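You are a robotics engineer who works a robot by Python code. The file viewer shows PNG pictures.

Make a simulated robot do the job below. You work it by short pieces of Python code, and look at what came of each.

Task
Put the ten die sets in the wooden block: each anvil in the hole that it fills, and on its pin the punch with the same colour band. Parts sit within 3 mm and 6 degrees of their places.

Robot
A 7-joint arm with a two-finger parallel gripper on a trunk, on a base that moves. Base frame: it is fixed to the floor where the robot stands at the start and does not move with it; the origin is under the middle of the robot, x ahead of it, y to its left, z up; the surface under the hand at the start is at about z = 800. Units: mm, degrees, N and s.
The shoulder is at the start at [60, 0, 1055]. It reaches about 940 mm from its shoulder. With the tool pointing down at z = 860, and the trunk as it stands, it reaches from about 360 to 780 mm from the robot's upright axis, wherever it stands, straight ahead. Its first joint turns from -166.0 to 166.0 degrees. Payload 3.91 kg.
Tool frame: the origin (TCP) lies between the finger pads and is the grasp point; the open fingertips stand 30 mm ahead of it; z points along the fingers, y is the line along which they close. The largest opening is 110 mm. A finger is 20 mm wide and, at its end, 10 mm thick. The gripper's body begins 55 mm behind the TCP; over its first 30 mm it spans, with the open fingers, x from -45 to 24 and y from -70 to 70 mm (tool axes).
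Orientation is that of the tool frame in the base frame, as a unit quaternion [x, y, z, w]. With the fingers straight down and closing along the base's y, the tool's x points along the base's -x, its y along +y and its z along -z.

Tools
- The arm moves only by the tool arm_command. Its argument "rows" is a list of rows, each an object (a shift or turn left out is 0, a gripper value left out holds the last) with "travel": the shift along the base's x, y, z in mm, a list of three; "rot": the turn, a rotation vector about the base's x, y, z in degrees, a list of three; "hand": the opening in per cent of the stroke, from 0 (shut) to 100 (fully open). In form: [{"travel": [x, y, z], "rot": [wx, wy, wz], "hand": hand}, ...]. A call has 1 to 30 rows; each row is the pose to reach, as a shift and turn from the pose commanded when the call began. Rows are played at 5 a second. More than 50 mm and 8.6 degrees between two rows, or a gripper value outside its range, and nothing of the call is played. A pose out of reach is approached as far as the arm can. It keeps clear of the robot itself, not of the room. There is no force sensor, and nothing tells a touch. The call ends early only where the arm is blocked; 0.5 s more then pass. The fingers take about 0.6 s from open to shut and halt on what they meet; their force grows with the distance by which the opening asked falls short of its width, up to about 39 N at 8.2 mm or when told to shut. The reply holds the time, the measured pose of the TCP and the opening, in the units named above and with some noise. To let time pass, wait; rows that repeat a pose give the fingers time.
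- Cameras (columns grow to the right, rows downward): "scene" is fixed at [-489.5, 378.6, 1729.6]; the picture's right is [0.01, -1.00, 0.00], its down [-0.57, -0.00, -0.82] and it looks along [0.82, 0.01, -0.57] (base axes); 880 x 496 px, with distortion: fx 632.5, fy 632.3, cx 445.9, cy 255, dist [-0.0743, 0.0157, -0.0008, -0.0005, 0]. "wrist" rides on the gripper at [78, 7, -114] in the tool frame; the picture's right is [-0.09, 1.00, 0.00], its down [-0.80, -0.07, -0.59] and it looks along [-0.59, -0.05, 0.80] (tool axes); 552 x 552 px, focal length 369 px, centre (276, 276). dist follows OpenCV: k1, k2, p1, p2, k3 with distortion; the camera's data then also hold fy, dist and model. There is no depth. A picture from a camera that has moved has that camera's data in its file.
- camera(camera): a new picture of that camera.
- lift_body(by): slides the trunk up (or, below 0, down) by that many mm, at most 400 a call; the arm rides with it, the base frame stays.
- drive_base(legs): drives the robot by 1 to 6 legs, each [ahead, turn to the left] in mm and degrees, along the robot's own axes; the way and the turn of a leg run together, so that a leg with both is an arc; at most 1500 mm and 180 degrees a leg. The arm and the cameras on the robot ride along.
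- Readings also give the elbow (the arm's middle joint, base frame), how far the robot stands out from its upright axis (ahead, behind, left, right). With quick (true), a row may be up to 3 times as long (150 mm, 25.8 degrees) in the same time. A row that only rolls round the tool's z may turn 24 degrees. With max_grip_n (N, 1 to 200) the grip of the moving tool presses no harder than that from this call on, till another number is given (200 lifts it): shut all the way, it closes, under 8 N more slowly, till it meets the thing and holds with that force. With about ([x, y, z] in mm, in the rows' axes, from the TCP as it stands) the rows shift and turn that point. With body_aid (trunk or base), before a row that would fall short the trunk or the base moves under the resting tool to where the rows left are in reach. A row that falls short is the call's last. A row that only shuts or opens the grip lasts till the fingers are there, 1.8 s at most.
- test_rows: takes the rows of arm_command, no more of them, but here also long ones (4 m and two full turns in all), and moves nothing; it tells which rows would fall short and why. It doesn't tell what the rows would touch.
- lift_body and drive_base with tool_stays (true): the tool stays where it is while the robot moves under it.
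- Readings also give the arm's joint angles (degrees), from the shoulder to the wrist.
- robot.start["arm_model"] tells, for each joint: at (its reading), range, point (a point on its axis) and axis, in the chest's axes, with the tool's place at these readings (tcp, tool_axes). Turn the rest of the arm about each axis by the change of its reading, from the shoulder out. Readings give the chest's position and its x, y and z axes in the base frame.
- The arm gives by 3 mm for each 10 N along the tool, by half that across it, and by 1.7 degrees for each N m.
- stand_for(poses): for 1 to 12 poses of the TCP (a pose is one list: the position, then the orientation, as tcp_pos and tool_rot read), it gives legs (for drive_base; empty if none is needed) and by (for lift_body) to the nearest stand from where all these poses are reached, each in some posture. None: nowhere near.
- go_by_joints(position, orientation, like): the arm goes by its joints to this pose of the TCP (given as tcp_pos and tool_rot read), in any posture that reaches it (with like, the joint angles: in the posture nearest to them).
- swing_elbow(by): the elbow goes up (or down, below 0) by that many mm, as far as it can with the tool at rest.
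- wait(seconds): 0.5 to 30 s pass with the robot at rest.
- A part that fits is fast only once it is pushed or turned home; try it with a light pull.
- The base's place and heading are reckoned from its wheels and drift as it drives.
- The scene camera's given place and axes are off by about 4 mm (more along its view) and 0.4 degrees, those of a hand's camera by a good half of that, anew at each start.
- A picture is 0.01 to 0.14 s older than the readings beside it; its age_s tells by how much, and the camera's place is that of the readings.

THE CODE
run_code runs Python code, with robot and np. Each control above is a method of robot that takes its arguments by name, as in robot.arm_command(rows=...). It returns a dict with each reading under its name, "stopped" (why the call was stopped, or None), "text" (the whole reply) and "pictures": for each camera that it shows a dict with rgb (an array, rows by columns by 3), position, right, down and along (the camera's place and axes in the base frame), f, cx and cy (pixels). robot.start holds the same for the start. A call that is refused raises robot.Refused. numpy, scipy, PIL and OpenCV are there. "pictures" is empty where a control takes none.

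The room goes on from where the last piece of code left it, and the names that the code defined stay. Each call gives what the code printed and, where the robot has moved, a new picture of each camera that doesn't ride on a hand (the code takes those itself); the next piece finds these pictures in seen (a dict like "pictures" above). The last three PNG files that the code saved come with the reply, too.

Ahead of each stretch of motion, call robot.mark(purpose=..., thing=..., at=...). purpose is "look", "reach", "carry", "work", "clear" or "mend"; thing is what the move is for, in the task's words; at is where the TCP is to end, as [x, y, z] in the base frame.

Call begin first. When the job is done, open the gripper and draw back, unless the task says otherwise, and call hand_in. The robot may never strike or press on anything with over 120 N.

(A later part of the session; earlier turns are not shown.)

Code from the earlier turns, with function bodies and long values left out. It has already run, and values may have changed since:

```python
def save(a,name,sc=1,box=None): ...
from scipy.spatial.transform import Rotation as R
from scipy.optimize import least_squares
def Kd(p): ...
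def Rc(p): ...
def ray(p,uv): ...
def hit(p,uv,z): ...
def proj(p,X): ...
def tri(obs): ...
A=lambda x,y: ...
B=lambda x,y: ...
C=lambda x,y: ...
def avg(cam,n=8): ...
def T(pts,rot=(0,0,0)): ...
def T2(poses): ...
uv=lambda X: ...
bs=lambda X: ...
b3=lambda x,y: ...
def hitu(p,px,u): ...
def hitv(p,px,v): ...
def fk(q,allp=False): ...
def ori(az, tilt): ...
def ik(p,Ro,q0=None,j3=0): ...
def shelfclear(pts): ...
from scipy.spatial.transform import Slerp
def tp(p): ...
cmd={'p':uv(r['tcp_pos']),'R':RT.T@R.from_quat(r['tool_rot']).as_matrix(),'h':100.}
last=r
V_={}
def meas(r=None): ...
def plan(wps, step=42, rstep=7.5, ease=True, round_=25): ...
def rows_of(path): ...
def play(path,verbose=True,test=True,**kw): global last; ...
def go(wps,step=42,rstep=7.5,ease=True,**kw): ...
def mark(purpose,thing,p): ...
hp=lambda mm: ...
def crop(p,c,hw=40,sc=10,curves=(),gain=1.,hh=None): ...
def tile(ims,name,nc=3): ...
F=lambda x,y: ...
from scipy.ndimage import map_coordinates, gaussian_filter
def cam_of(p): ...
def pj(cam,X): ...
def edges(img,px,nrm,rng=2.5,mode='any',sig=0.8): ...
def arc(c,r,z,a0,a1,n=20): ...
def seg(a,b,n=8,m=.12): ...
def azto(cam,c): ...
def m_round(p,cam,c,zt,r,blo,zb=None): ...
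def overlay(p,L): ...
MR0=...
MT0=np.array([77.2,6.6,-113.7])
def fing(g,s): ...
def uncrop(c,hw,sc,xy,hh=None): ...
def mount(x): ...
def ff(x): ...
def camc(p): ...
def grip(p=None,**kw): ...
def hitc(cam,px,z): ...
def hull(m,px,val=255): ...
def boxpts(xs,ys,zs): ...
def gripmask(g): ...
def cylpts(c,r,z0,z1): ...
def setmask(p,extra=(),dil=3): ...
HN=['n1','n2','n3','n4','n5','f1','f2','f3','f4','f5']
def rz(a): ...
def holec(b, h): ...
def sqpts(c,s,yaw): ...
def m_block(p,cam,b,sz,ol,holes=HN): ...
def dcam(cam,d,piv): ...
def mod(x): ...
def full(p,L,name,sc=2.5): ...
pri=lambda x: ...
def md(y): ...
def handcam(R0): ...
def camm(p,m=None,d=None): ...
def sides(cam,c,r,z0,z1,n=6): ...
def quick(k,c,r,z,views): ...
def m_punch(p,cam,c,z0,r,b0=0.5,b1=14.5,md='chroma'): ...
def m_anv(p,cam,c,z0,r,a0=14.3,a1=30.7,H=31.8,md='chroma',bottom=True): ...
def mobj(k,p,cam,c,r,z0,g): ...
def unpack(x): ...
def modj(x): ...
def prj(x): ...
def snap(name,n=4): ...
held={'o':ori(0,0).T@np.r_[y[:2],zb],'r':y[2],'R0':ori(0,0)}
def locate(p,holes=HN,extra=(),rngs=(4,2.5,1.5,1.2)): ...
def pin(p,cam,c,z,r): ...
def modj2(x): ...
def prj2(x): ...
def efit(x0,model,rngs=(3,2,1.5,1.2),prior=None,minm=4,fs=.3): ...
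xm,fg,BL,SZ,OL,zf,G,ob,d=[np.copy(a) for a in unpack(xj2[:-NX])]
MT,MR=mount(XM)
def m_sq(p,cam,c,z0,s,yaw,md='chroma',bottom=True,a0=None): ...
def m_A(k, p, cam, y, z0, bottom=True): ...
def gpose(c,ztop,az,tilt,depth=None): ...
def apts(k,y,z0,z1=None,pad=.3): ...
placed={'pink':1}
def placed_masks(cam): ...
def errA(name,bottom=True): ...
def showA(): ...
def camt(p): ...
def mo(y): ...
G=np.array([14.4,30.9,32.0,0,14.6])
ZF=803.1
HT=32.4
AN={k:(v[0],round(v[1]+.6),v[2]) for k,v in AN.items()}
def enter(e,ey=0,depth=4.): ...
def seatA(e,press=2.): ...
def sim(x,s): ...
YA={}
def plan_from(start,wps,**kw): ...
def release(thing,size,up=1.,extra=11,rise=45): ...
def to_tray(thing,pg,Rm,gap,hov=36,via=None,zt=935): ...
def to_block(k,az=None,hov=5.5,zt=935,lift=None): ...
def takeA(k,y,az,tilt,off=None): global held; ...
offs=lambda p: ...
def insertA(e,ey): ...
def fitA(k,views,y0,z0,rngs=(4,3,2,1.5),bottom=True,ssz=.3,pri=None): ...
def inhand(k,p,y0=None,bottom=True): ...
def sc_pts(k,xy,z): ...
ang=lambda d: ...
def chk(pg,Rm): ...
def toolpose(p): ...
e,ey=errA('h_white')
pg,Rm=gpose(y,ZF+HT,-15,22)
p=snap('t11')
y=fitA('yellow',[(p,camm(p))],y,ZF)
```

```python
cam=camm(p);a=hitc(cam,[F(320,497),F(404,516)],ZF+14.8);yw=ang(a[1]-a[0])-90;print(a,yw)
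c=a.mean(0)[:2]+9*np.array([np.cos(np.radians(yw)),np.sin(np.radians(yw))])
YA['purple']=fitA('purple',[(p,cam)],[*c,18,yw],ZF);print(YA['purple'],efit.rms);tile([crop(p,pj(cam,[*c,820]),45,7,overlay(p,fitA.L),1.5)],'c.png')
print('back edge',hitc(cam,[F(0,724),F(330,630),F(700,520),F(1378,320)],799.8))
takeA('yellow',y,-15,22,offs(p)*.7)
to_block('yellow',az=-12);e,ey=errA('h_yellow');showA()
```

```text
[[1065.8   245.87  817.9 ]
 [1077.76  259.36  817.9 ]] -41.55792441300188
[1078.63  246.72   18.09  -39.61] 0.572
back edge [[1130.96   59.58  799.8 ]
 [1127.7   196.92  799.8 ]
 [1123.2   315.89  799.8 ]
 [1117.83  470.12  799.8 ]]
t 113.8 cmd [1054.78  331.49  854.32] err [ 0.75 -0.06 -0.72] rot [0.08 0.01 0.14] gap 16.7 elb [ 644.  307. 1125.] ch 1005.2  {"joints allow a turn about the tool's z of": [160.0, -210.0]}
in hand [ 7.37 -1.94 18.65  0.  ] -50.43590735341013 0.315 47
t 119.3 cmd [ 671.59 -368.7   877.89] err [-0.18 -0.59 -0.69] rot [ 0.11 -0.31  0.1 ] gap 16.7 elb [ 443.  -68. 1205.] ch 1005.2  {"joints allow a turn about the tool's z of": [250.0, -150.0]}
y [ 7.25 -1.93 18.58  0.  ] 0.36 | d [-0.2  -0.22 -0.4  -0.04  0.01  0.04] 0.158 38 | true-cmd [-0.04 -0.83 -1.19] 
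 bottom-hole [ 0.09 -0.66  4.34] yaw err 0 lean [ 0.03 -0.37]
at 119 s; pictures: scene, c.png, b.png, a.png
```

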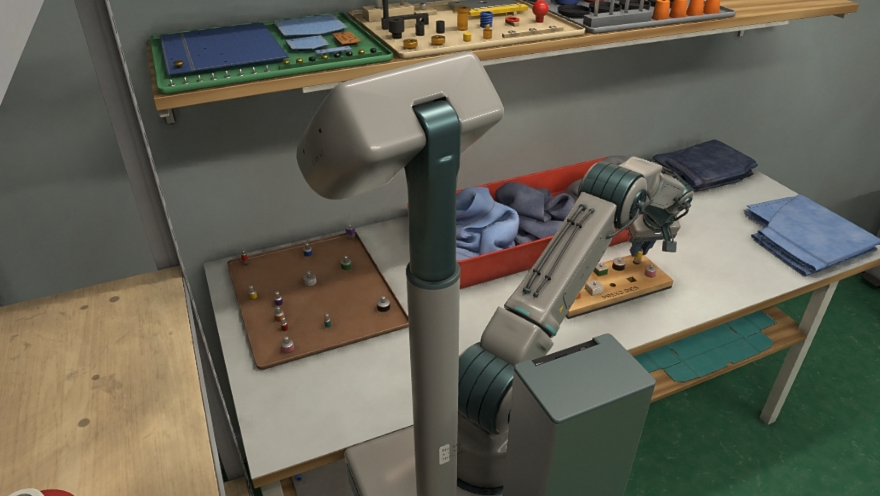

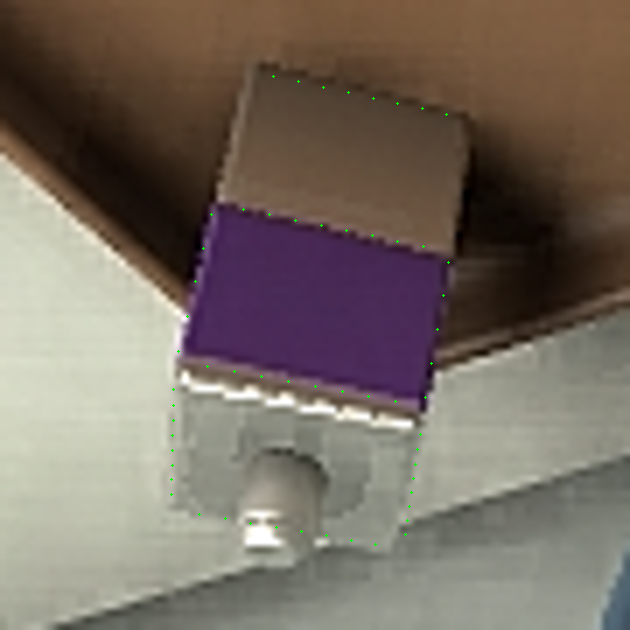

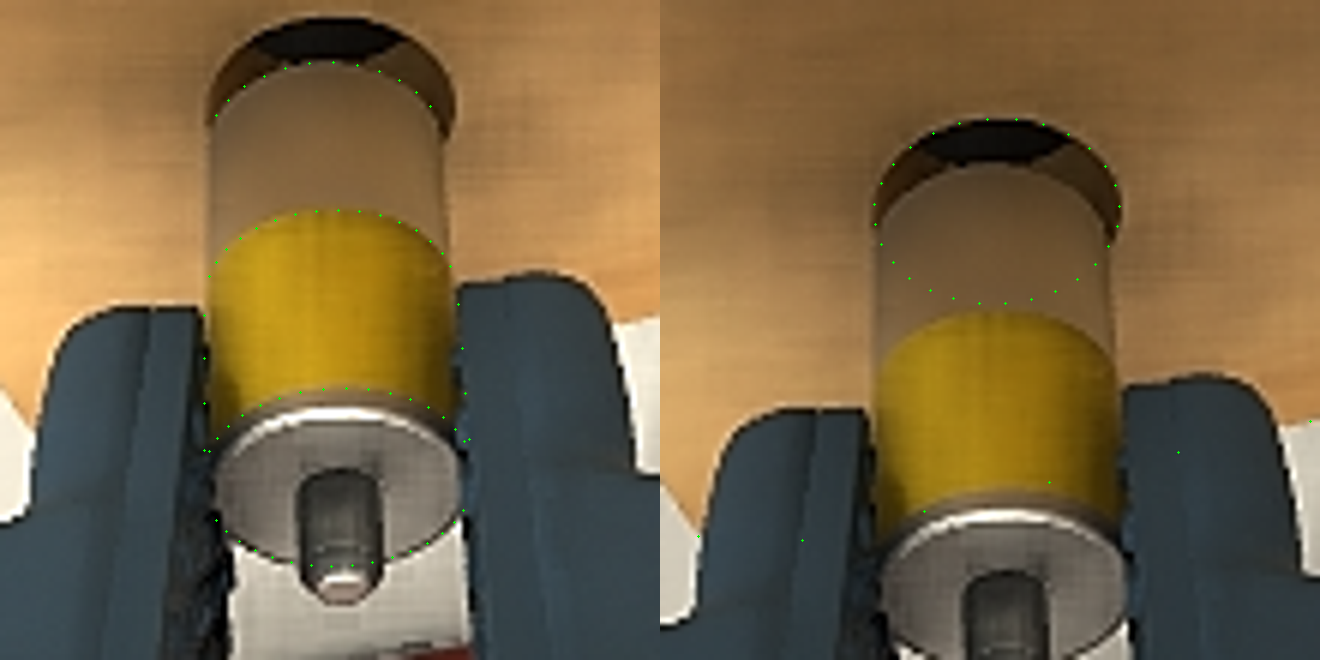

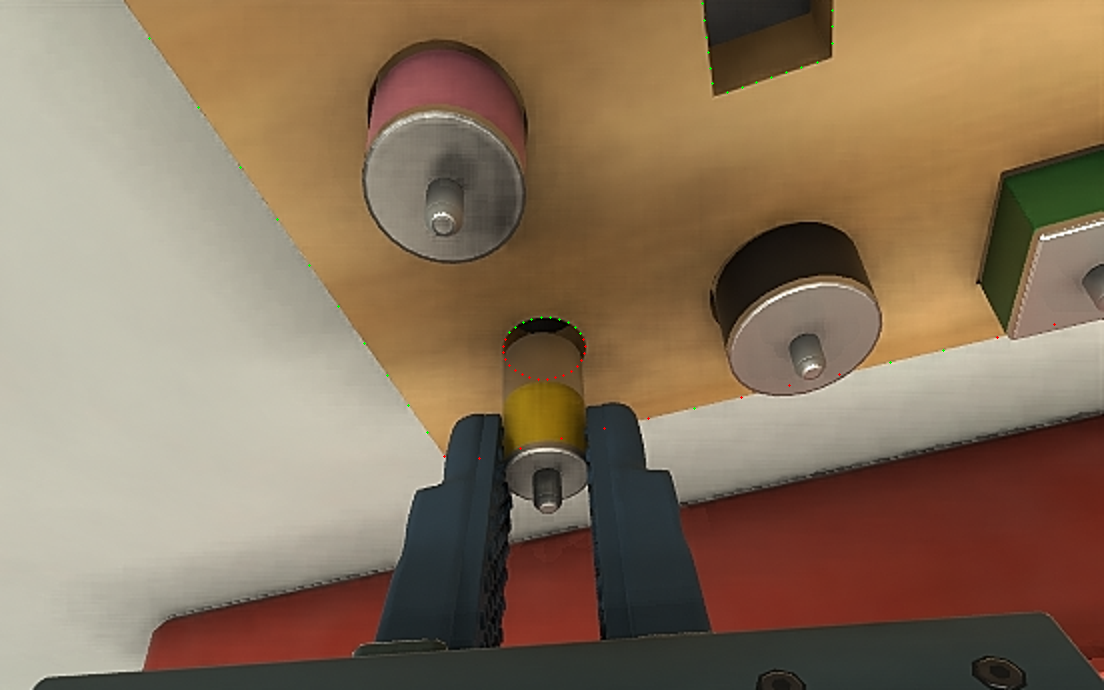

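```python
print(insertA(e,ey))
```

```text
t 120.1 cmd [ 671.36 -368.42  869.2 ] err [ 0.76 -1.74  0.5 ] rot [ 0.02 -0.28 -0.03] gap 16.7 elb [ 442.  -72. 1203.] ch 1005.2  {"joints allow a turn about the tool's z of": [250.0, -150.0]}
y [ 7.3  -1.93 18.66  0.  ] 0.364 | d [ 0.17  0.35 -0.16 -0.08  0.02  0.01] 0.128 31 | true-cmd [ 0.28 -0.22  0.18] 
 bottom-hole [ 0.3   0.16 -2.96] yaw err 0 lean [-0.08 -0.43]
t 121.1 cmd [ 671.18 -368.51  855.76] err [ 1.08 -1.59  2.44] rot [-0.08 -0.24 -0.06] gap 16.7 elb [ 443.  -76. 1196.] ch 1005.3  {"joints allow a turn about the tool's z of": [250.0, -150.0]}
y [ 7.39 -1.97 18.72  0.  ] 0.372 | d [ 0.    0.63  0.4  -0.05 -0.09 -0.04] 0.158 35 | true-cmd [0.77 0.11 1.74] 
 bottom-hole [  0.7    0.33 -14.84] yaw err 0 lean [-0.12 -0.43]
True
at 121 s; pictures: scene, b.png, a.png
```

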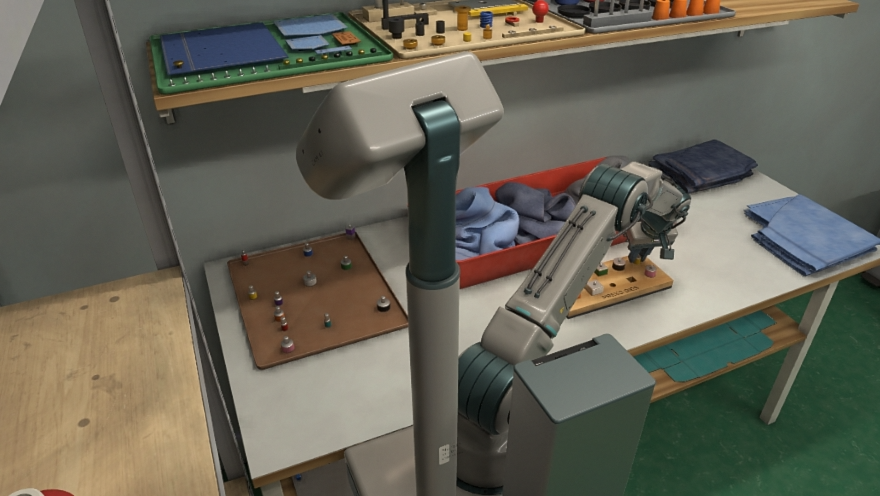

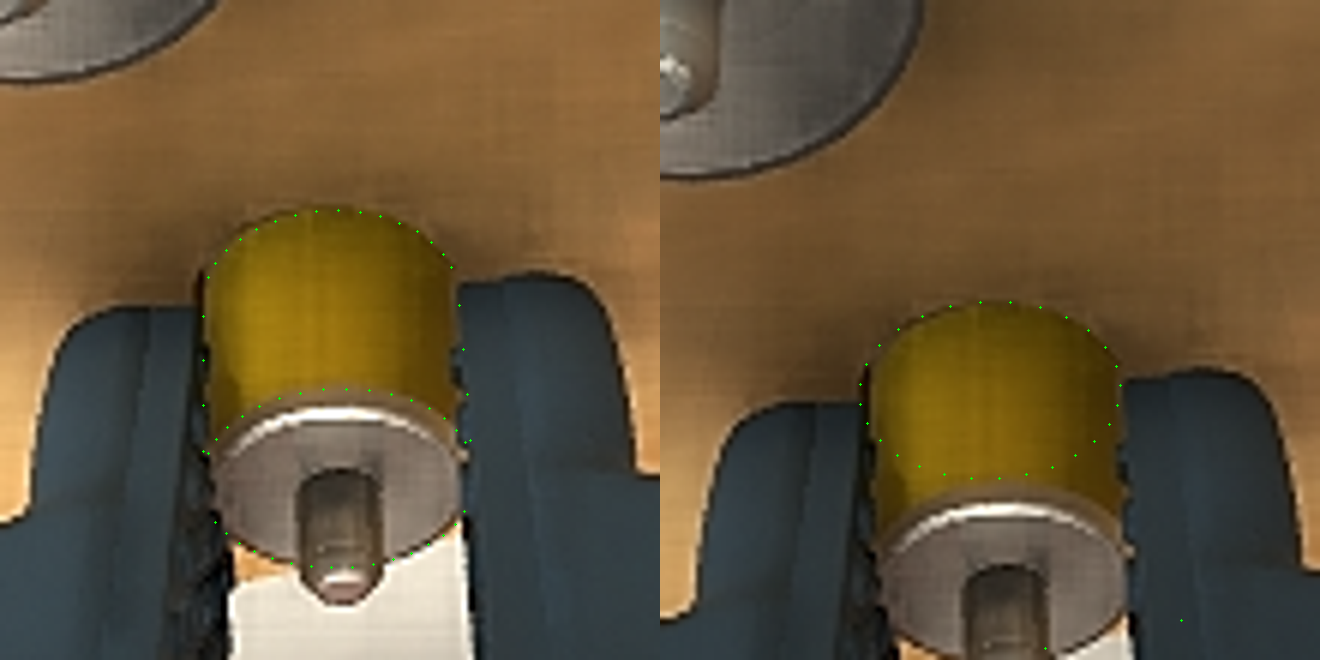

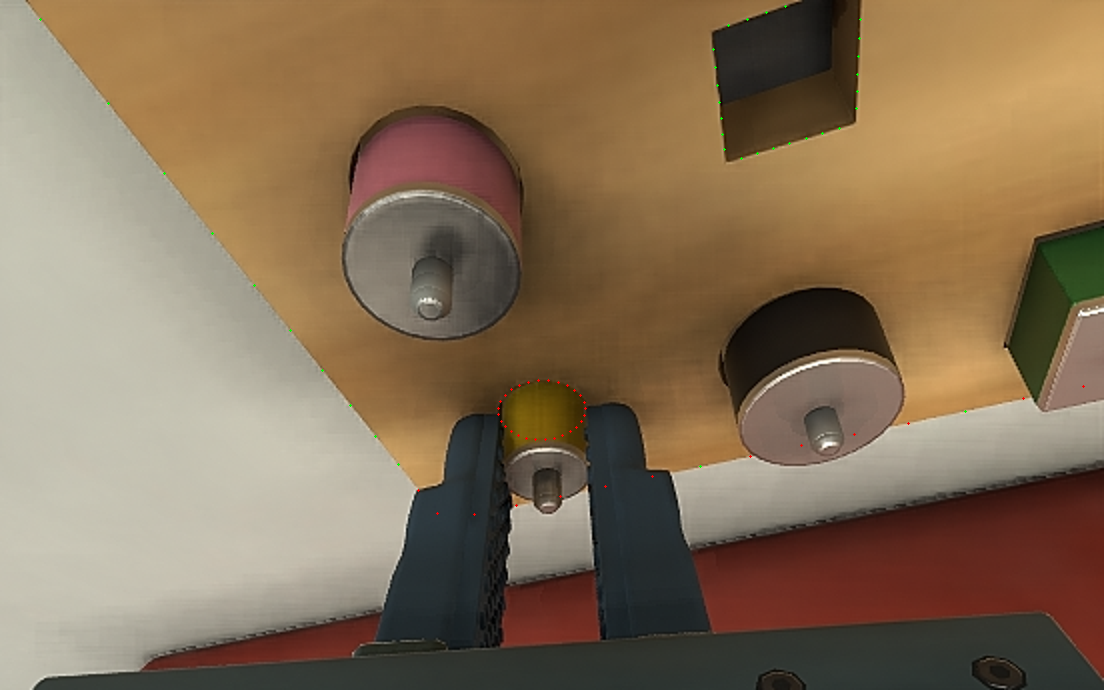

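```python
order=['pink','black','green','blue','teal','orange','white','yellow']
def views_of(k,z=838,stage=1):
    out=[];Hh=holec(BL,AN[k][2]);names=list(V_)
    for n,p in V_.items():
        if 'true' not in p or names.index(n)<=names.index('s_'+k) or n[0] not in 'hisr': continue
        cam=camt(p);X=apts(k,[Hh[0],Hh[1],AN[k][1],BL[3]],Hh[2]+10,Hh[2]+18)
        if ((X-cam[0])@cam[1][:,2]).min()<30: continue
        px=pj(cam,X);m=gripmask(p['gap']);hull(m,pj((MT,MR),boxpts((-16,16),(-16,16),(10,60))))
        if (px<2).any() or (px>549).any() or m[px[:,1].astype(int),px[:,0].astype(int)].any(): continue
        q=dict(p);q['mask']=m;out.append((n,q,cam))
    return out
def m_top(k,q,cam,c,zt,s):
    a=azto(cam,c);md='any' if k in('black','white') else 'chroma'
    L=[(q,cam,*arc(c,2.95,zt,a-80,a+80,10),'any'),(q,cam,*sides(cam,c,2.95,zt+1,zt+6,4),'any')]
    if AN[k][0]: return L+[l for l in m_sq(q,cam,c,zt-HT,s,BL[3],md,False) if l[2][0,2]>zt-3]
    return L+[(q,cam,*arc(c,s/2,zt-1.5,a-70,a+70,16),md),(q,cam,*arc(c,s/2,zt-.4,a+110,a+250,16),'any')]
ims=[]
for k in order[:-1]:
    vs=views_of(k);Hh=holec(BL,AN[k][2]);m_sq.fix={}
    if not vs: continue
    mo=lambda y:sum([m_top(k,q,cam,y[:2],y[2],y[3]) for n,q,cam in vs],[])
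    y=efit([Hh[0],Hh[1],840,AN[k][1]],mo,prior=lambda y:(y[:2]-Hh[:2])*.5);print(k,[v[0] for v in vs],y-np.r_[Hh,0],efit.rms)
    n,q,cam=vs[-1];ims.append(crop(q,pj(cam,[y[0],y[1],835]),62,4,overlay(q,mo(y)),1.2))
tile(ims,'a.png')
```

```text
pink ['r_pink', 'h_black', 'i_black', 's_black', 'h_yellow', 'i_yellow', 's_yellow'] [ 0.77 -0.21 18.37 24.98] 0.307
black ['h_green', 's_green', 'h_blue', 'i_blue', 'h_white', 'i_white', 'h_yellow', 'i_yellow', 's_yellow'] [-0.51  0.64 18.81 28.58] 0.484
green ['h_teal', 'h_orange', 'i_orange'] [ 0.18  0.09 18.71 24.51] 0.367
blue ['h_teal', 'i_teal', 's_teal'] [-0.04  0.59 17.21 22.06] 0.413
orange ['h_white', 'i_white', 's_white'] [-0.29 -0.02 17.91 22.44] 0.424
at 121 s; pictures: a.png
```

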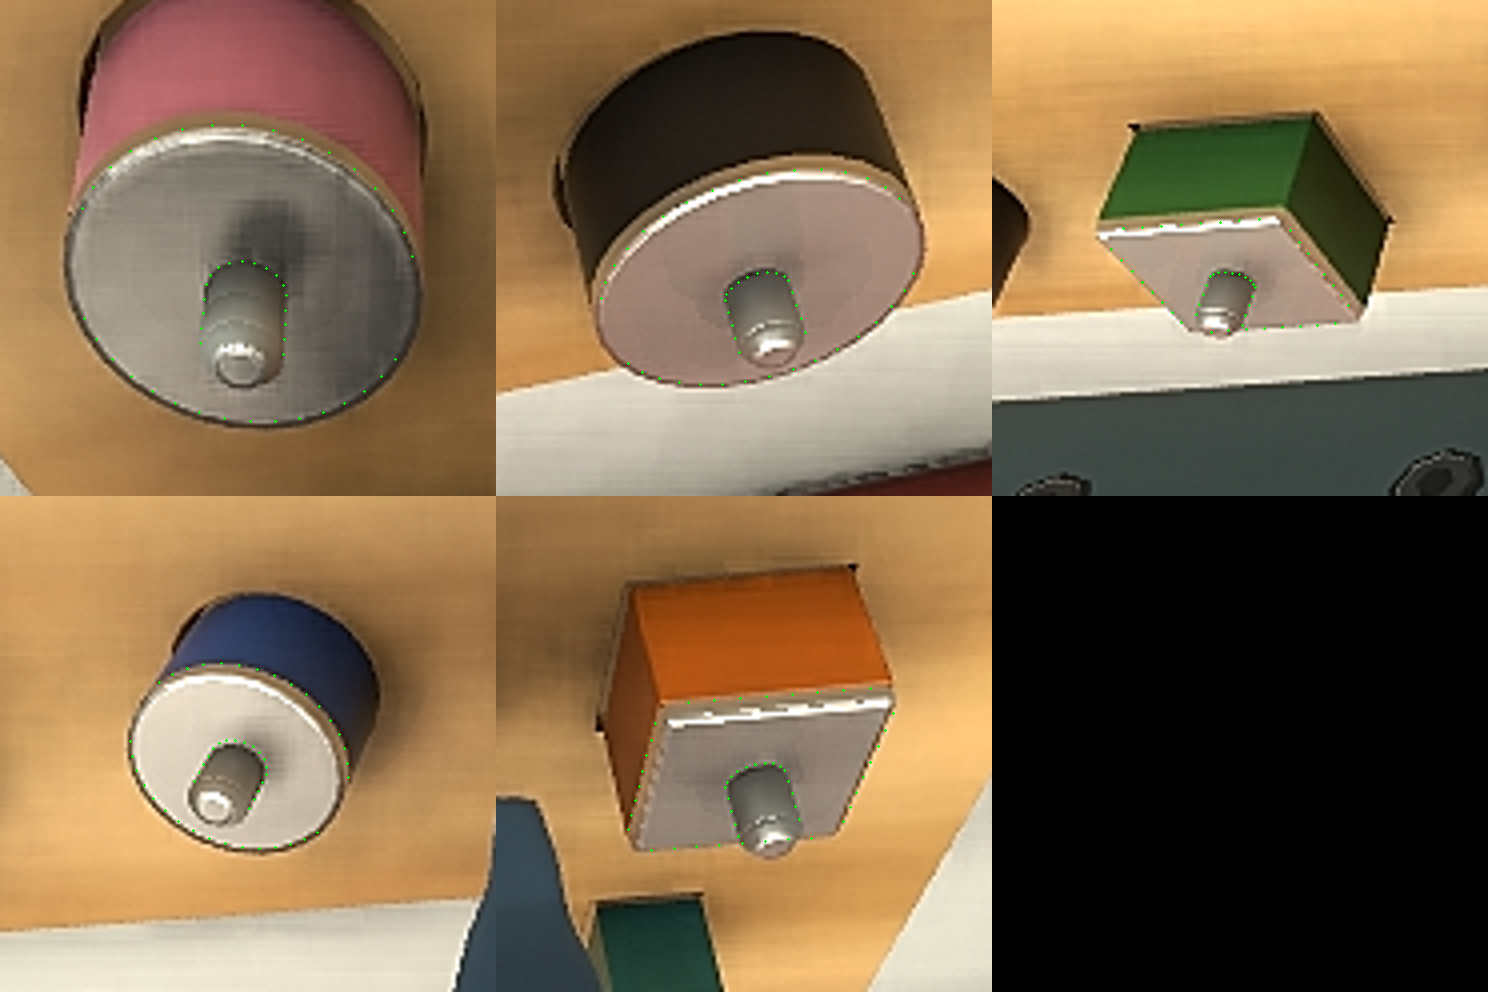

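```python
from scipy.ndimage import gaussian_filter1d
def edges_first(img,px,nrm,rng,sgn):
    # first clear edge met when coming from the side sgn of the normal
    n=nrm*(-sgn[:,None]);s=np.arange(-rng-1,rng+1.001,0.125);P_=px[:,None,:]+n[:,None,:]*s[None,:,None];tg=np.c_[-n[:,1],n[:,0]];pr=0
    for k in(-.7,0,.7):
        Q=P_+k*tg[:,None,:];pr=pr+np.stack([map_coordinates(img[...,c],[Q[...,1],Q[...,0]],order=1,mode='nearest') for c in range(3)],-1)/3
    m=np.linalg.norm(gaussian_filter1d(pr,3.5,axis=1,order=1)*8,axis=2);off=np.zeros(len(px));mg=np.zeros(len(px))
    for j in range(len(px)):
        v=m[j];pk=[i for i in range(1,len(s)-1) if v[i]>=v[i-1] and v[i]>v[i+1] and abs(s[i])<=rng and v[i]>max(12,.25*v.max())]
        if pk: off[j]=s[pk[0]];mg[j]=v[pk[0]]
    return off*(-sgn),mg
def efit(x0,model,rngs=(3,2,1.5,1.2),prior=None,minm=4,fs=.3):
    x=np.array(x0,float)
    for rg in rngs:
        obs=[]
        for p,cam,X,Tn,mode in model(x):
            a=pj(cam,X);t=pj(cam,X+.1*Tn)-a;t/=np.linalg.norm(t,axis=1)[:,None];n=np.c_[t[:,1],-t[:,0]]
            if mode in('below','above'):
                sg=np.sign(((pj(cam,X+[0,0,-1 if mode=='below' else 1])-a)*n).sum(1));off,m=edges_first(p['rgb'],a,n,max(rg,2),sg)
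            else: off,m=edges(p['rgb'],a,n,rg,mode)
            w=np.clip(m/15,0,1)*(m>minm)*((a>3).all(1)&(a<548).all(1))
            if 'mask' in p:
                ai=np.clip(a.round().astype(int),0,551);w=w*(p['mask'][ai[:,1],ai[:,0]]==0)
            obs.append((a+n*off[:,None],n,w))
        def f(x):
            e=np.concatenate([((pj(cam,X)-o)*n).sum(1)*w for (p,cam,X,Tn,mode),(o,n,w) in zip(model(x),obs)])
            f.e=e;e=e*np.sqrt(2/(np.sqrt(1+(e/fs)**2)+1))
            return np.r_[e,np.ravel(prior(x))] if prior else e
        s=least_squares(f,x,x_scale='jac',max_nfev=25);x=s.x
    f(x);nw=sum((o[2]>0).sum() for o in obs)
    efit.obs=obs;efit.rms=round(float(np.sqrt((f.e**2).sum()/max(nw,1))),3);efit.n=nw;efit.J=s.jac
    return x
def m_seat(k,q,cam,c,zt,g):  # g: pin radius, band top below top, size offset
    a=azto(cam,c);s=AN[k][1]+g[2];D=np.hypot(*(cam[0][:2]-np.array(c[:2])));steep=D/(cam[0][2]-zt)
    L=[(q,cam,*arc(c,g[0],zt,a-70,a+70,8),'any'),(q,cam,*sides(cam,c,g[0],zt+1.5,zt+5.5,4),'any')]
    if AN[k][0]:
        Q=sqpts([c[0],c[1],zt-g[1]],s,BL[3]);vis=m_sq.fix.setdefault((id(q),k),[((Q[i]+Q[(i+1)%4])/2-np.r_[c[:2],zt-g[1]])@(cam[0]-(Q[i]+Q[(i+1)%4])/2)/(s/2)/np.linalg.norm(cam[0]-Q[i]) for i in range(4)])
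        L+=[(q,cam,*seg(Q[i],Q[(i+1)%4]),'below') for i in range(4) if vis[i]>.17]
    else: L.append((q,cam,*arc(c,s/2,zt-g[1],a-65,a+65,14),'below'))
    return L
ks=['pink','black','green','blue','orange','teal'];VS={k:views_of(k) for k in ks};ks=[k for k in ks if VS[k]];m_sq.fix={}
mo=lambda y:sum([m_seat(k,q,cam,holec(BL,AN[k][2])[:2]+y[4+2*i:6+2*i],y[0],y[1:4]) for i,k in enumerate(ks) for n,q,cam in VS[k]],[])
y=efit([840,2.95,1.6,0]+[0,0]*len(ks),mo,prior=lambda y:y[4:]*.3,rngs=(2.5,2,1.5));print(y[0]-BL[2],y[1:4],dict(zip(ks,y[4:].reshape(-1,2))),efit.rms)
ZT=y[0];GS=y[1:4].copy();PIN={k:holec(BL,AN[k][2])[:2]+y[4+2*i:6+2*i] for i,k in enumerate(ks)}
tile([crop(VS[k][-1][1],pj(VS[k][-1][2],[*PIN[k],835]),62,4,overlay(VS[k][-1][1],mo(y)),1.2) for k in ks],'a.png')
def m_base(p,cam,e):
    L=[]
    for dz in e:
        q=[BL[:3]+rz(BL[3])@np.array([-OL[0],yy,-dz]) for yy in(-146,146)];L.append((p,cam,*seg(q[0],q[1],30,.02),'any'))
    return L
e_=efit([16,22.5],lambda e:sum([m_base(V_[k],camt(V_[k]),e) for k in('h_white','i_white','h_orange','i_orange')],[]));print(e_,efit.rms);EB=e_
```

```text
18.306819102120357 [2.98 2.26 0.12] {'pink': array([ 0.81, -0.24]), 'black': array([-0.37,  0.6 ]), 'green': array([0.25, 0.04]), 'blue': array([-0.2 ,  0.73]), 'orange': array([-0.63, -0.11])} 0.434
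[15.74 23.1 ] 0.189
at 121 s; pictures: a.png
```

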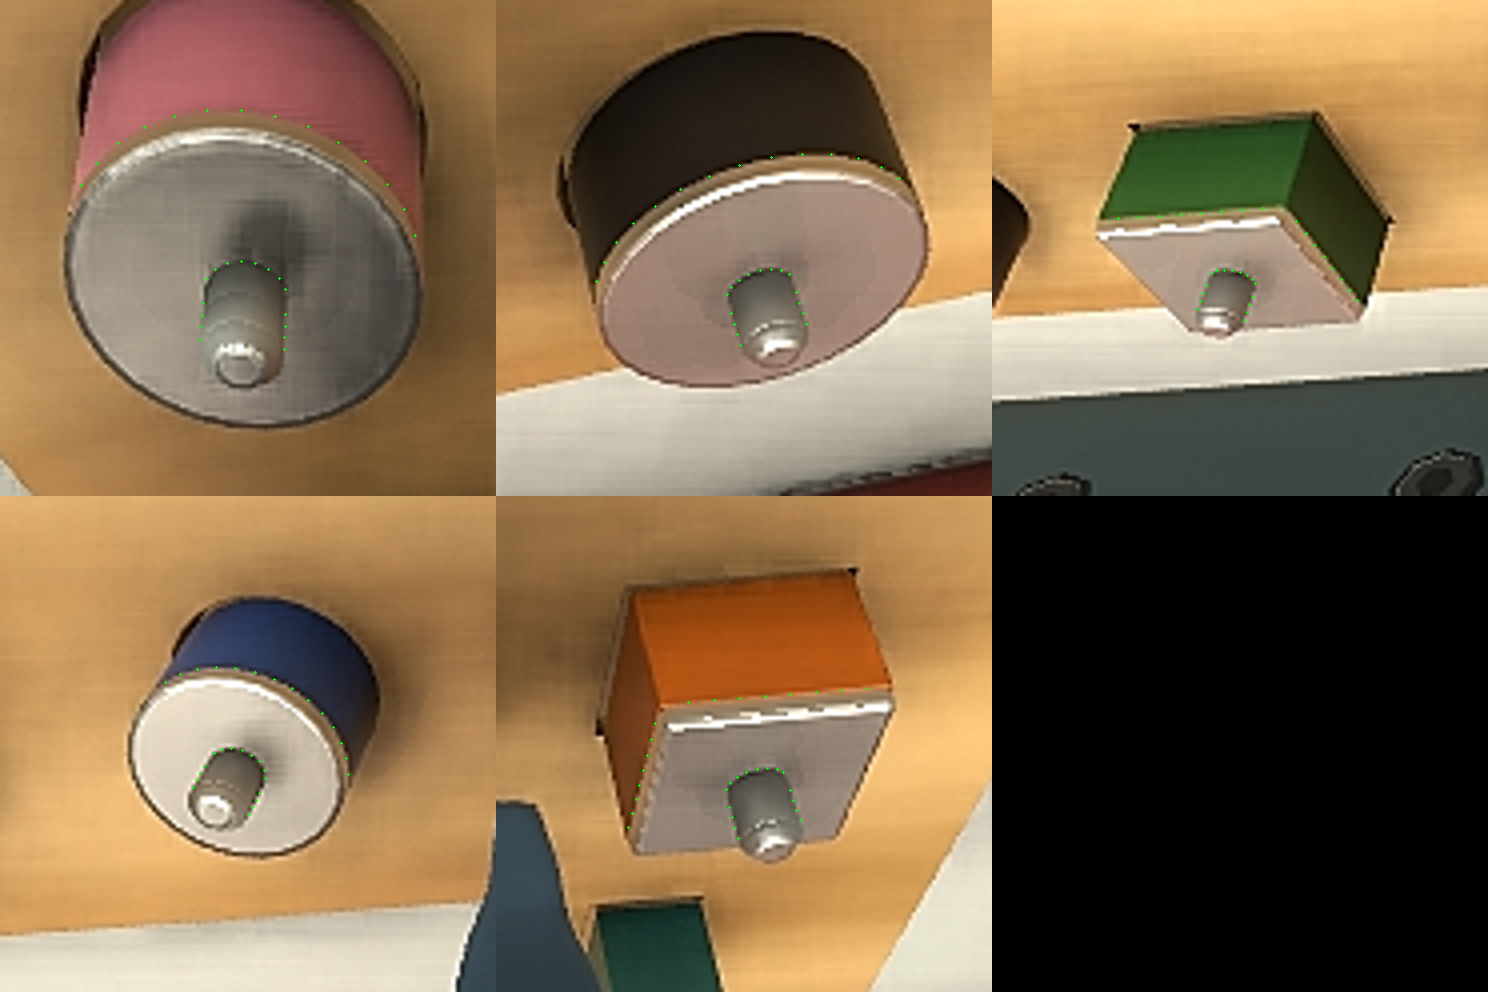

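```python
G[2]=32.7;HT=33.1;SEAT=14.8
def locate(p,holes=HN,extra=(),rngs=(4,2.5,1.5,1.2),own=(),skip=()):
    setmask(p,list(extra));cam0=camm(p);m_sq.fix={}
    lm=[]
    for k in PIN:
        if k in skip: continue
        Hh=holec(BL,AN[k][2])
        if ((Hh-cam0[0])@cam0[1][:,2])<60: continue
        px=pj(cam0,[*PIN[k],ZT])
        if not(-20<px[0]<572 and -20<px[1]<330): continue
        q=dict(p);dist=np.linalg.norm(Hh-cam0[0])
        front={j:v for j,v in placed.items() if j!=k and np.linalg.norm(holec(BL,AN[j][2])-cam0[0])<dist}
        setmask(q,list(own)+placed_masks(cam0,front),dil=2);lm.append((k,q))
    def mb(d):
        cam=camm(p,None,d);L=m_block(p,cam,BL,SZ,OL,holes)
        if cam0[0][0]<BL[0]-OL[0]-25: L+=m_base(p,cam,EB)
        for k,q in lm:
            l=m_seat(k,q,cam,PIN[k],ZT,GS);L+=l if placed[k]==1 else l[2:]
        return L
    d=efit(np.zeros(6),mb,rngs=rngs,prior=lambda d:.25*d/np.array([.7,.7,.7,.08,.08,.08]))
    p['d']=d;p['L']=[(p,)+l[1:] for l in mb(d)];t,Rt=p['tool'];p['true']=(t+d[:3],R.from_rotvec(d[3:],degrees=True).as_matrix()@Rt);return d
def placed_masks(cam,which=None):
    ex=[]
    for k,st in (placed if which is None else which).items():
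        Hh=holec(BL,AN[k][2]);X=apts(k,[Hh[0],Hh[1],AN[k][1],BL[3]],Hh[2],Hh[2]+19,1.)
        if st==2: X=np.vstack([X,cylpts(Hh,AN[k][1]/2+1,Hh[2]+19,Hh[2]+38),cylpts(Hh,6,Hh[2]+38,Hh[2]+56)])
        if ((X-cam[0])@cam[1][:,2]).min()>30: ex.append(np.clip(pj(cam,X),-3000,3000))
    return ex
def errA(name,bottom=True):
    k=held['k'];p=snap(name);Hh=holec(BL,AN[k][2]);y=inhand(k,p,bottom=bottom);r1=efit.rms
    d=locate(p,holes=[h for h in HN if h not in [AN[j][2] for j in placed]],extra=[held['px']]+placed_masks(camm(p)),own=[held['px']])
    t,Rt=p['true'];e=t+Rt@held['o']-Hh;Rp=Rt@held['R0'].T;rv=R.from_matrix(Rp@rz(y[3])).as_euler('xyz',degrees=True)
    ey=(rv[2]-BL[3]+45)%90-45 if AN[k][0] else 0
    print('y',y,r1,'| d',d,efit.rms,efit.n,'| true-cmd',t-cmd['p'],'\n bottom-hole',e,'yaw err',round(ey,2),'lean',rv[:2])
    errA.p=p;return e,ey
p=V_['t11'];y=fitA('purple',[(p,camm(p))],YA['purple'],ZF);print(y,efit.rms);YA['purple']=y
release('yellow anvil',18,up=1.5,extra=12);placed['yellow']=1
pg,Rm=gpose(y,ZF+HT,y[3],38)
mark('reach','purple anvil',pg)
go([([690,-230,935],None,None),([720,70,942],ori(-25,30),hp(32)),(pg+[-45,0,66],Rm,hp(32)),(pg+[-12,9,34],Rm,hp(32))]);p=snap('t12');setmask(p,dil=2)
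y=fitA('purple',[(p,camm(p))],y,ZF);YA['purple']=y;print(y,efit.rms,offs(p));full(p,fitA.L,'a.png');
```

```text
[1078.32  246.96   17.83  -40.43] 0.618
t 127.3 cmd [1056.07  264.7   886.5 ] err [ 1.08 -1.48 -1.7 ] rot [ 0.08 -0.05  0.03] gap 32.0 elb [ 620.  364. 1132.] ch 1004.8  {"joints allow a turn about the tool's z of": [140.0, -250.0]}
[1079.11  246.54   17.83  -40.29] 0.52 [ 0.84 -0.4  -0.59]
at 127 s; pictures: scene, a.png
```

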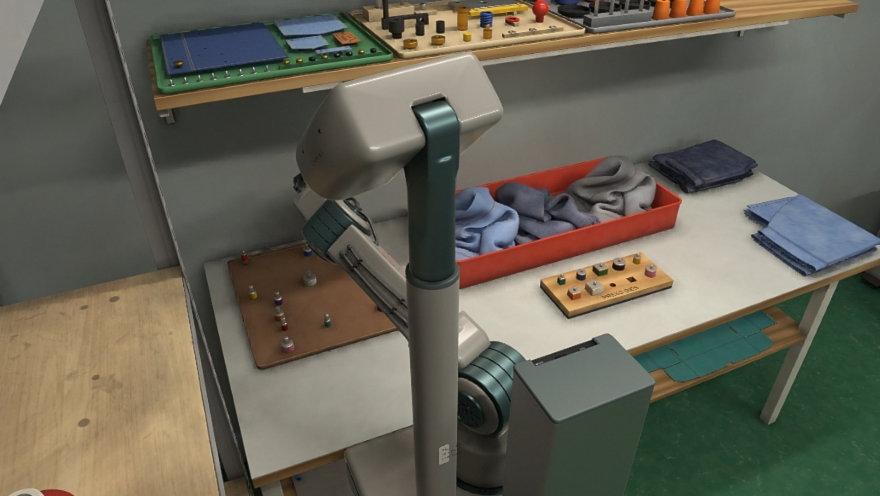

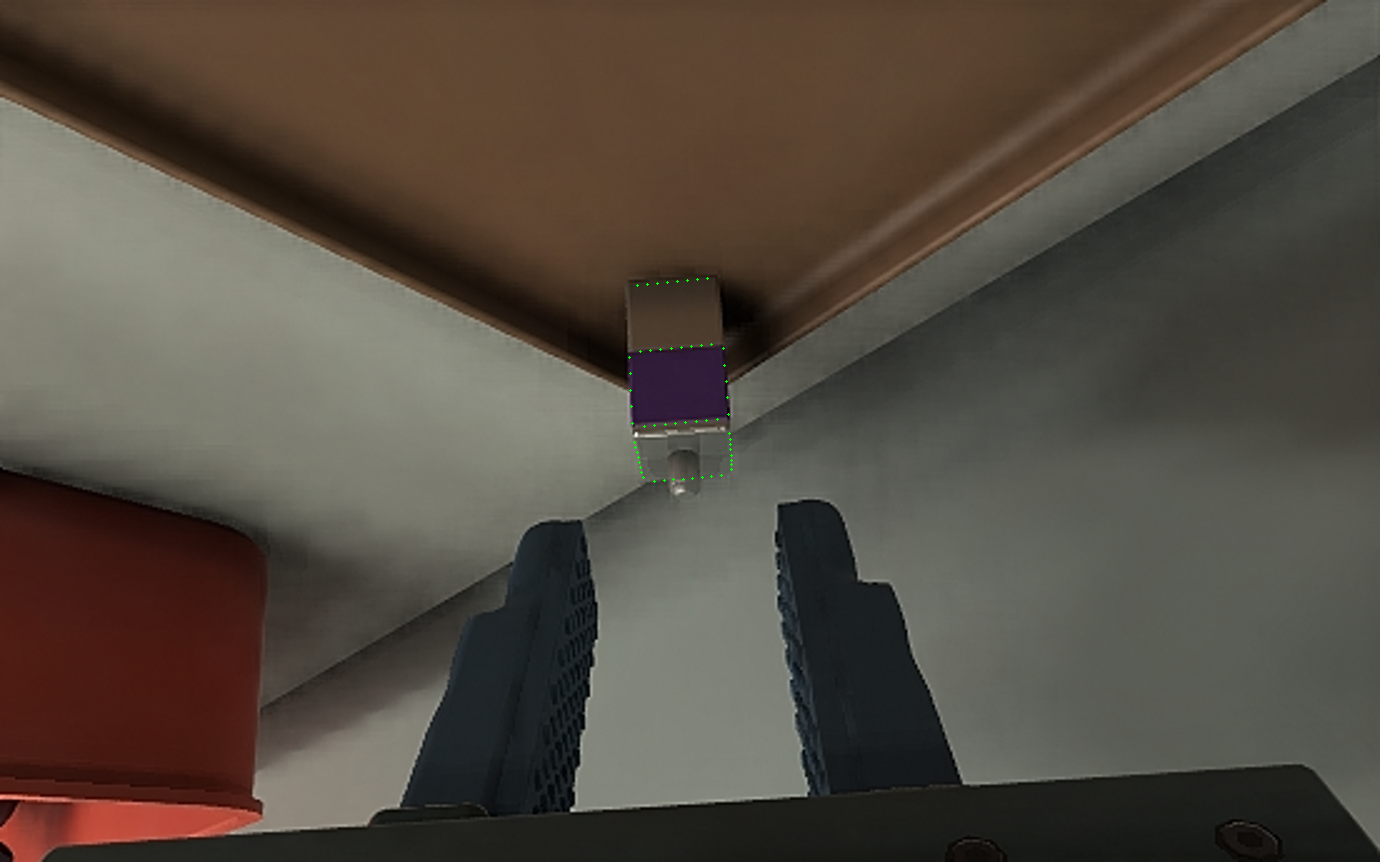

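```python
def to_block(k,az=None,hov=5.5,zt=935,lift=None,via=(700,70)):
    az=BL[3] if az is None else az
    y=held['y'];Hh=holec(BL,AN[k][2])
    ycur=y[3] if AN[k][0] else held['az']
    Rm=rz(az-ycur)@ori(held['az'],held['tilt'])
    tgt=Hh+[0,0,hov]-Rm@held['o'];mark('carry',k+' anvil',tgt-[0,0,20]);c=cmd['p']
    Rh=Slerp([0,1],R.from_matrix([cmd['R'],Rm]))(.6).as_matrix()
    go((lift or [(c+[0,0,30],None),(c+[-6,-4,68],None)])+[([*via,zt+5],Rh),(tgt+[0,25,58],Rm),(tgt+[0,0,26],Rm),(tgt,Rm)])
takeA('purple',y,-40.3,38,offs(p)*.5);c=cmd['p']
to_block('purple',hov=6,via=(730,70),lift=[(c+[-2,1,28],None),(c+[-25,0,68],None)]);e,ey=errA('h_purple');showA()
```

```text
t 128.8 cmd [1068.42  255.45  852.79] err [ 1.34 -0.34 -0.09] rot [ 0.17  0.02 -0.21] gap 17.3 elb [ 634.  355. 1098.] ch 1004.8  {"joints allow a turn about the tool's z of": [140.0, -250.0]}
in hand [ 10.73  -9.32  18.1  -40.65] -49.3784417983336 0.542 39
t 134.2 cmd [ 610.07 -316.89  877.36] err [ 1.87 -0.36 -0.96] rot [-0.04 -0.08 -0.09] gap 17.3 elb [ 195. -130. 1118.] ch 1006.2  {"joints allow a turn about the tool's z of": [280.0, -140.0]}
y [  9.71  -8.5   18.09 -40.85] 0.533 | d [-0.42  0.38 -0.07 -0.   -0.09 -0.03] 0.319 195 | true-cmd [ 0.41  0.25 -0.22] 
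 bottom-hole [-0.85  0.29  5.79] yaw err -0.16 lean [-0.09 -0.  ]
at 134 s; pictures: scene, b.png, a.png
```

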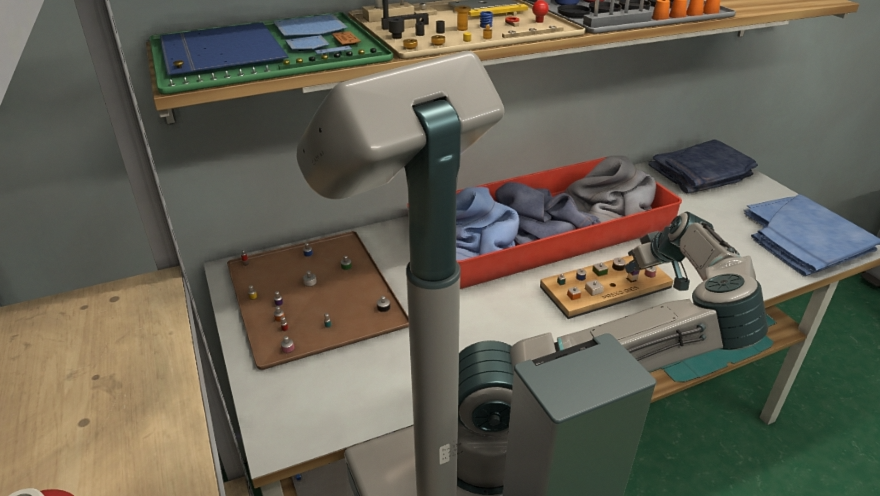

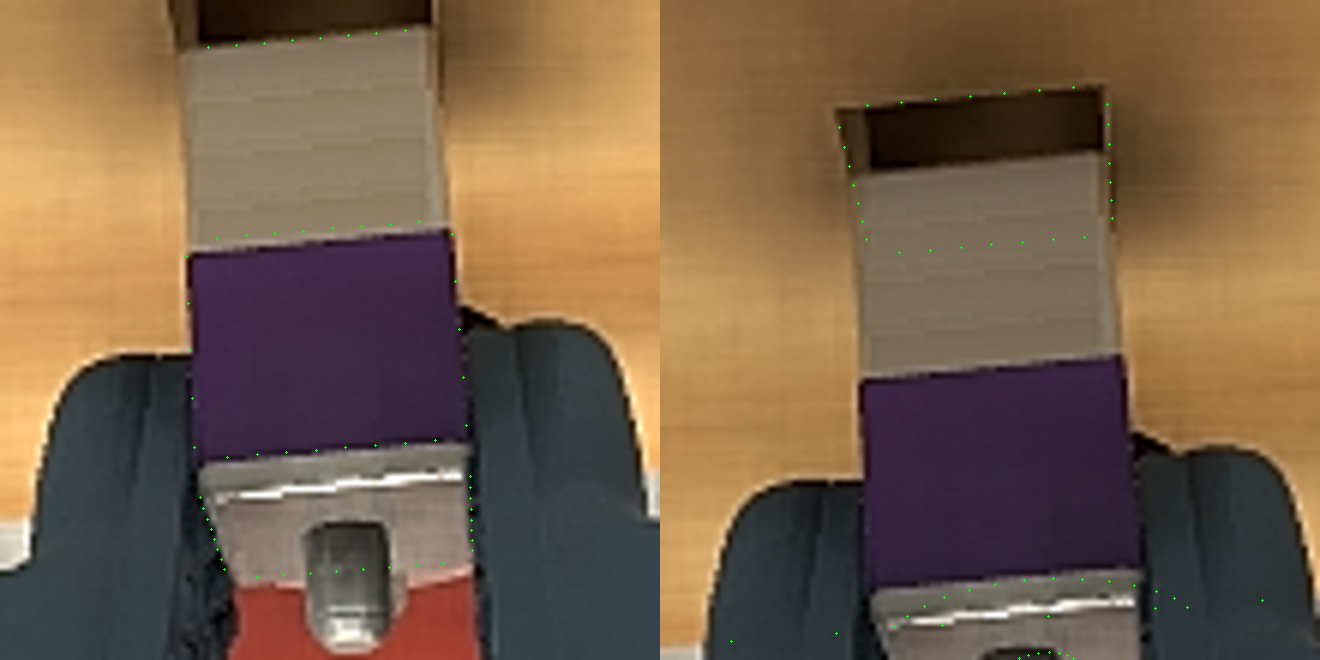

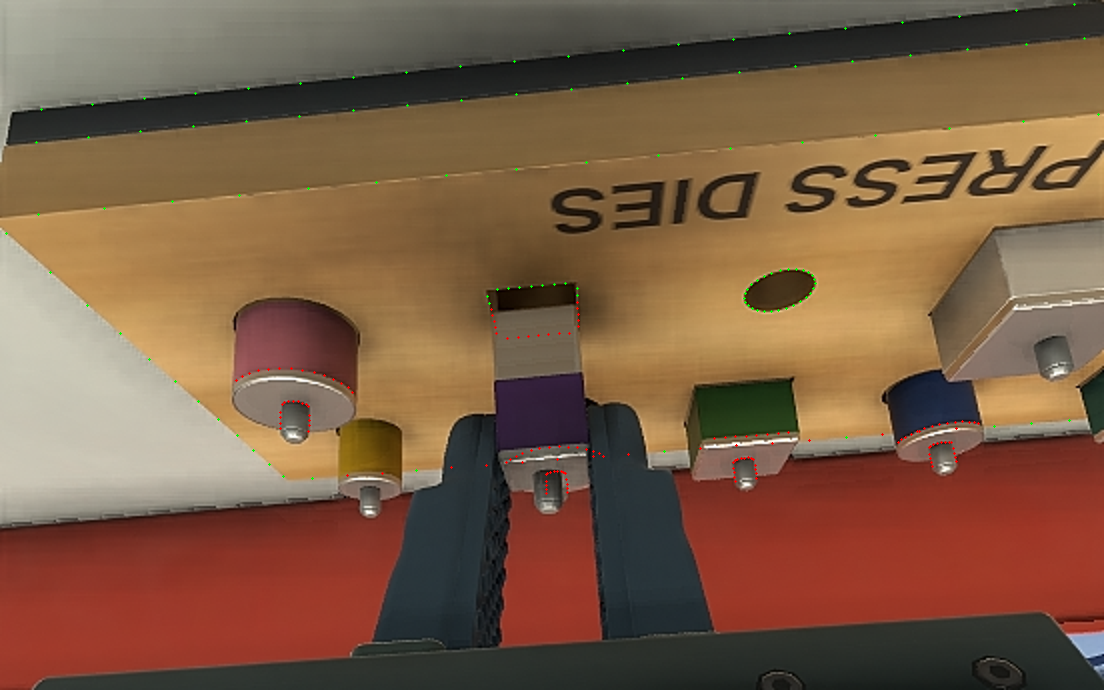

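```python
hc=handcam(held['R0']);y=held['y'];az=y[3];dv=np.array([np.cos(np.radians(az)),np.sin(np.radians(az)),0]);nv=np.array([-dv[1],dv[0],0])
for k in('g_purple','h_purple'):
    q=V_[k];out=[]
    for nm,z,sgn,md in(('bottom',0,-1,'any'),('band lo',14.8,-1,'above'),('band hi',30.9,-1,'below'),('far',32.7,1,'any'),('pin',33.1,-1/3,'any')):
        w=5 if nm!='pin' else .8
        def mo(x):
            c=dv*(x[0]+9*sgn)+[0,0,held['zb']+z]
            if nm=='far': return [(q,hc,*seg(c-nv*8,c-nv*4,5),md),(q,hc,*seg(c+nv*4,c+nv*8,5),md)]
            return [(q,hc,*seg(c-nv*w,c+nv*w,8),md)]
        x=efit([13.7],mo,rngs=(3,2),prior=lambda x:(x-13.7)*1e-3);out.append((nm,round(x[0],2)))
    print(k,out)
tile([crop(V_[k],pj(hc,[y[0],y[1],held['zb']+18]),62,6,(),g) for k,g in(('g_purple',1.8),('h_purple',1.2))],'b.png')
print(last['joint angles'])
```

```text
g_purple [('bottom', np.float64(13.5)), ('band lo', np.float64(14.91)), ('band hi', np.float64(14.21)), ('far', np.float64(15.21)), ('pin', np.float64(14.72))]
h_purple [('bottom', np.float64(13.7)), ('band lo', np.float64(13.7)), ('band hi', np.float64(13.7)), ('far', np.float64(13.7)), ('pin', np.float64(13.7))]
[112.6, 71.3, 73.7, 88.9, -45.4, 43.2, -41.3]
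at 134 s; pictures: b.png
```

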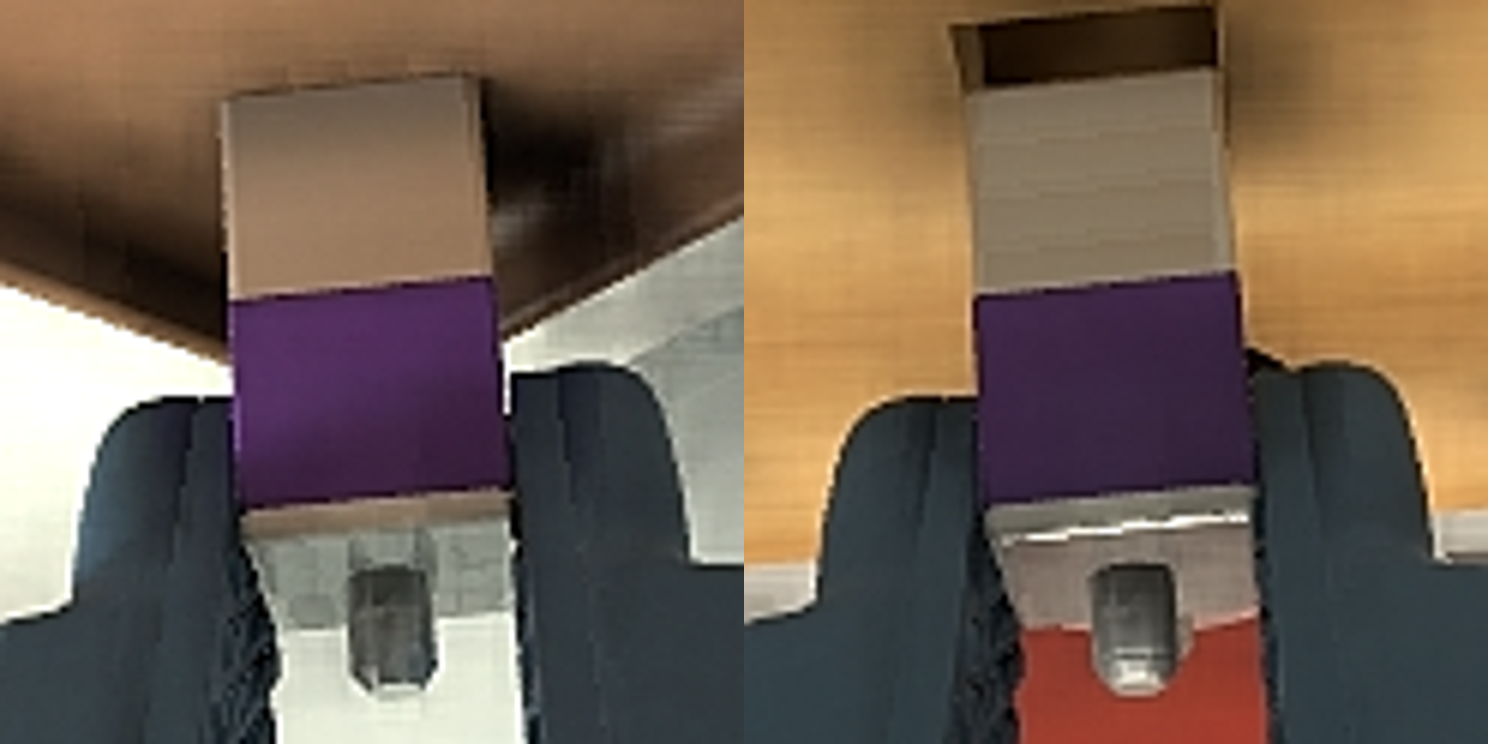

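```python
def errA(name,bottom=True):
    k=held['k'];p=snap(name);Hh=holec(BL,AN[k][2])
    if held.get('fixed'):
        o=held['o'].copy();y0=held['y'].copy();y=inhand(k,p,bottom=False);held['o']=o;held['y']=y0
    else: y=inhand(k,p,bottom=bottom and held['tilt']<25)
    r1=efit.rms
    d=locate(p,holes=[h for h in HN if h not in [AN[j][2] for j in placed]],extra=[held['px']]+placed_masks(camm(p)),own=[held['px']])
    t,Rt=p['true'];e=t+Rt@held['o']-Hh;Rp=Rt@held['R0'].T;rv=R.from_matrix(Rp@rz(y[3])).as_euler('xyz',degrees=True)
    ey=(rv[2]-BL[3]+45)%90-45 if AN[k][0] else 0
    print('y',y,r1,'| d',d,efit.rms,efit.n,'| true-cmd',t-cmd['p'],'\n bottom-hole',e,'yaw err',round(ey,2),'lean',rv[:2])
    errA.p=p;return e,ey
lat=held['y'][:2]@nv[:2];held['y'][:2]=(dv*14.3+nv*lat)[:2];held['zb']-=.2;held['o']=held['R0'].T@np.r_[held['y'][:2],held['zb']];held['fixed']=True
e,ey=errA('h_purple');print(insertA(e,ey))
```

```text
y [ 11.18  -9.78  18.14 -40.58] 0.4 | d [-0.42  0.38 -0.07 -0.01 -0.09 -0.04] 0.324 196 | true-cmd [ 0.41  0.26 -0.22] 
 bottom-hole [0.55 0.31 5.59] yaw err 0.1 lean [-0.09 -0.  ]
t 135.1 cmd [ 609.56 -317.13  867.91] err [ 0.21 -1.57  4.49] rot [-0.07 -0.23 -0.07] gap 17.3 elb [ 196. -133. 1115.] ch 1006.2  {"joints allow a turn about the tool's z of": [280.0, -140.0]}
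y [ 11.07  -9.67  18.05 -40.64] 0.352 | d [-0.75  0.39  0.89  0.02 -0.07 -0.06] 0.267 182 | true-cmd [-0.48 -0.36  3.84] 
 bottom-hole [-0.66 -0.58  0.26] yaw err 0.01 lean [-0.11 -0.21]
NOT IN
False
at 135 s; pictures: scene, b.png, a.png
```

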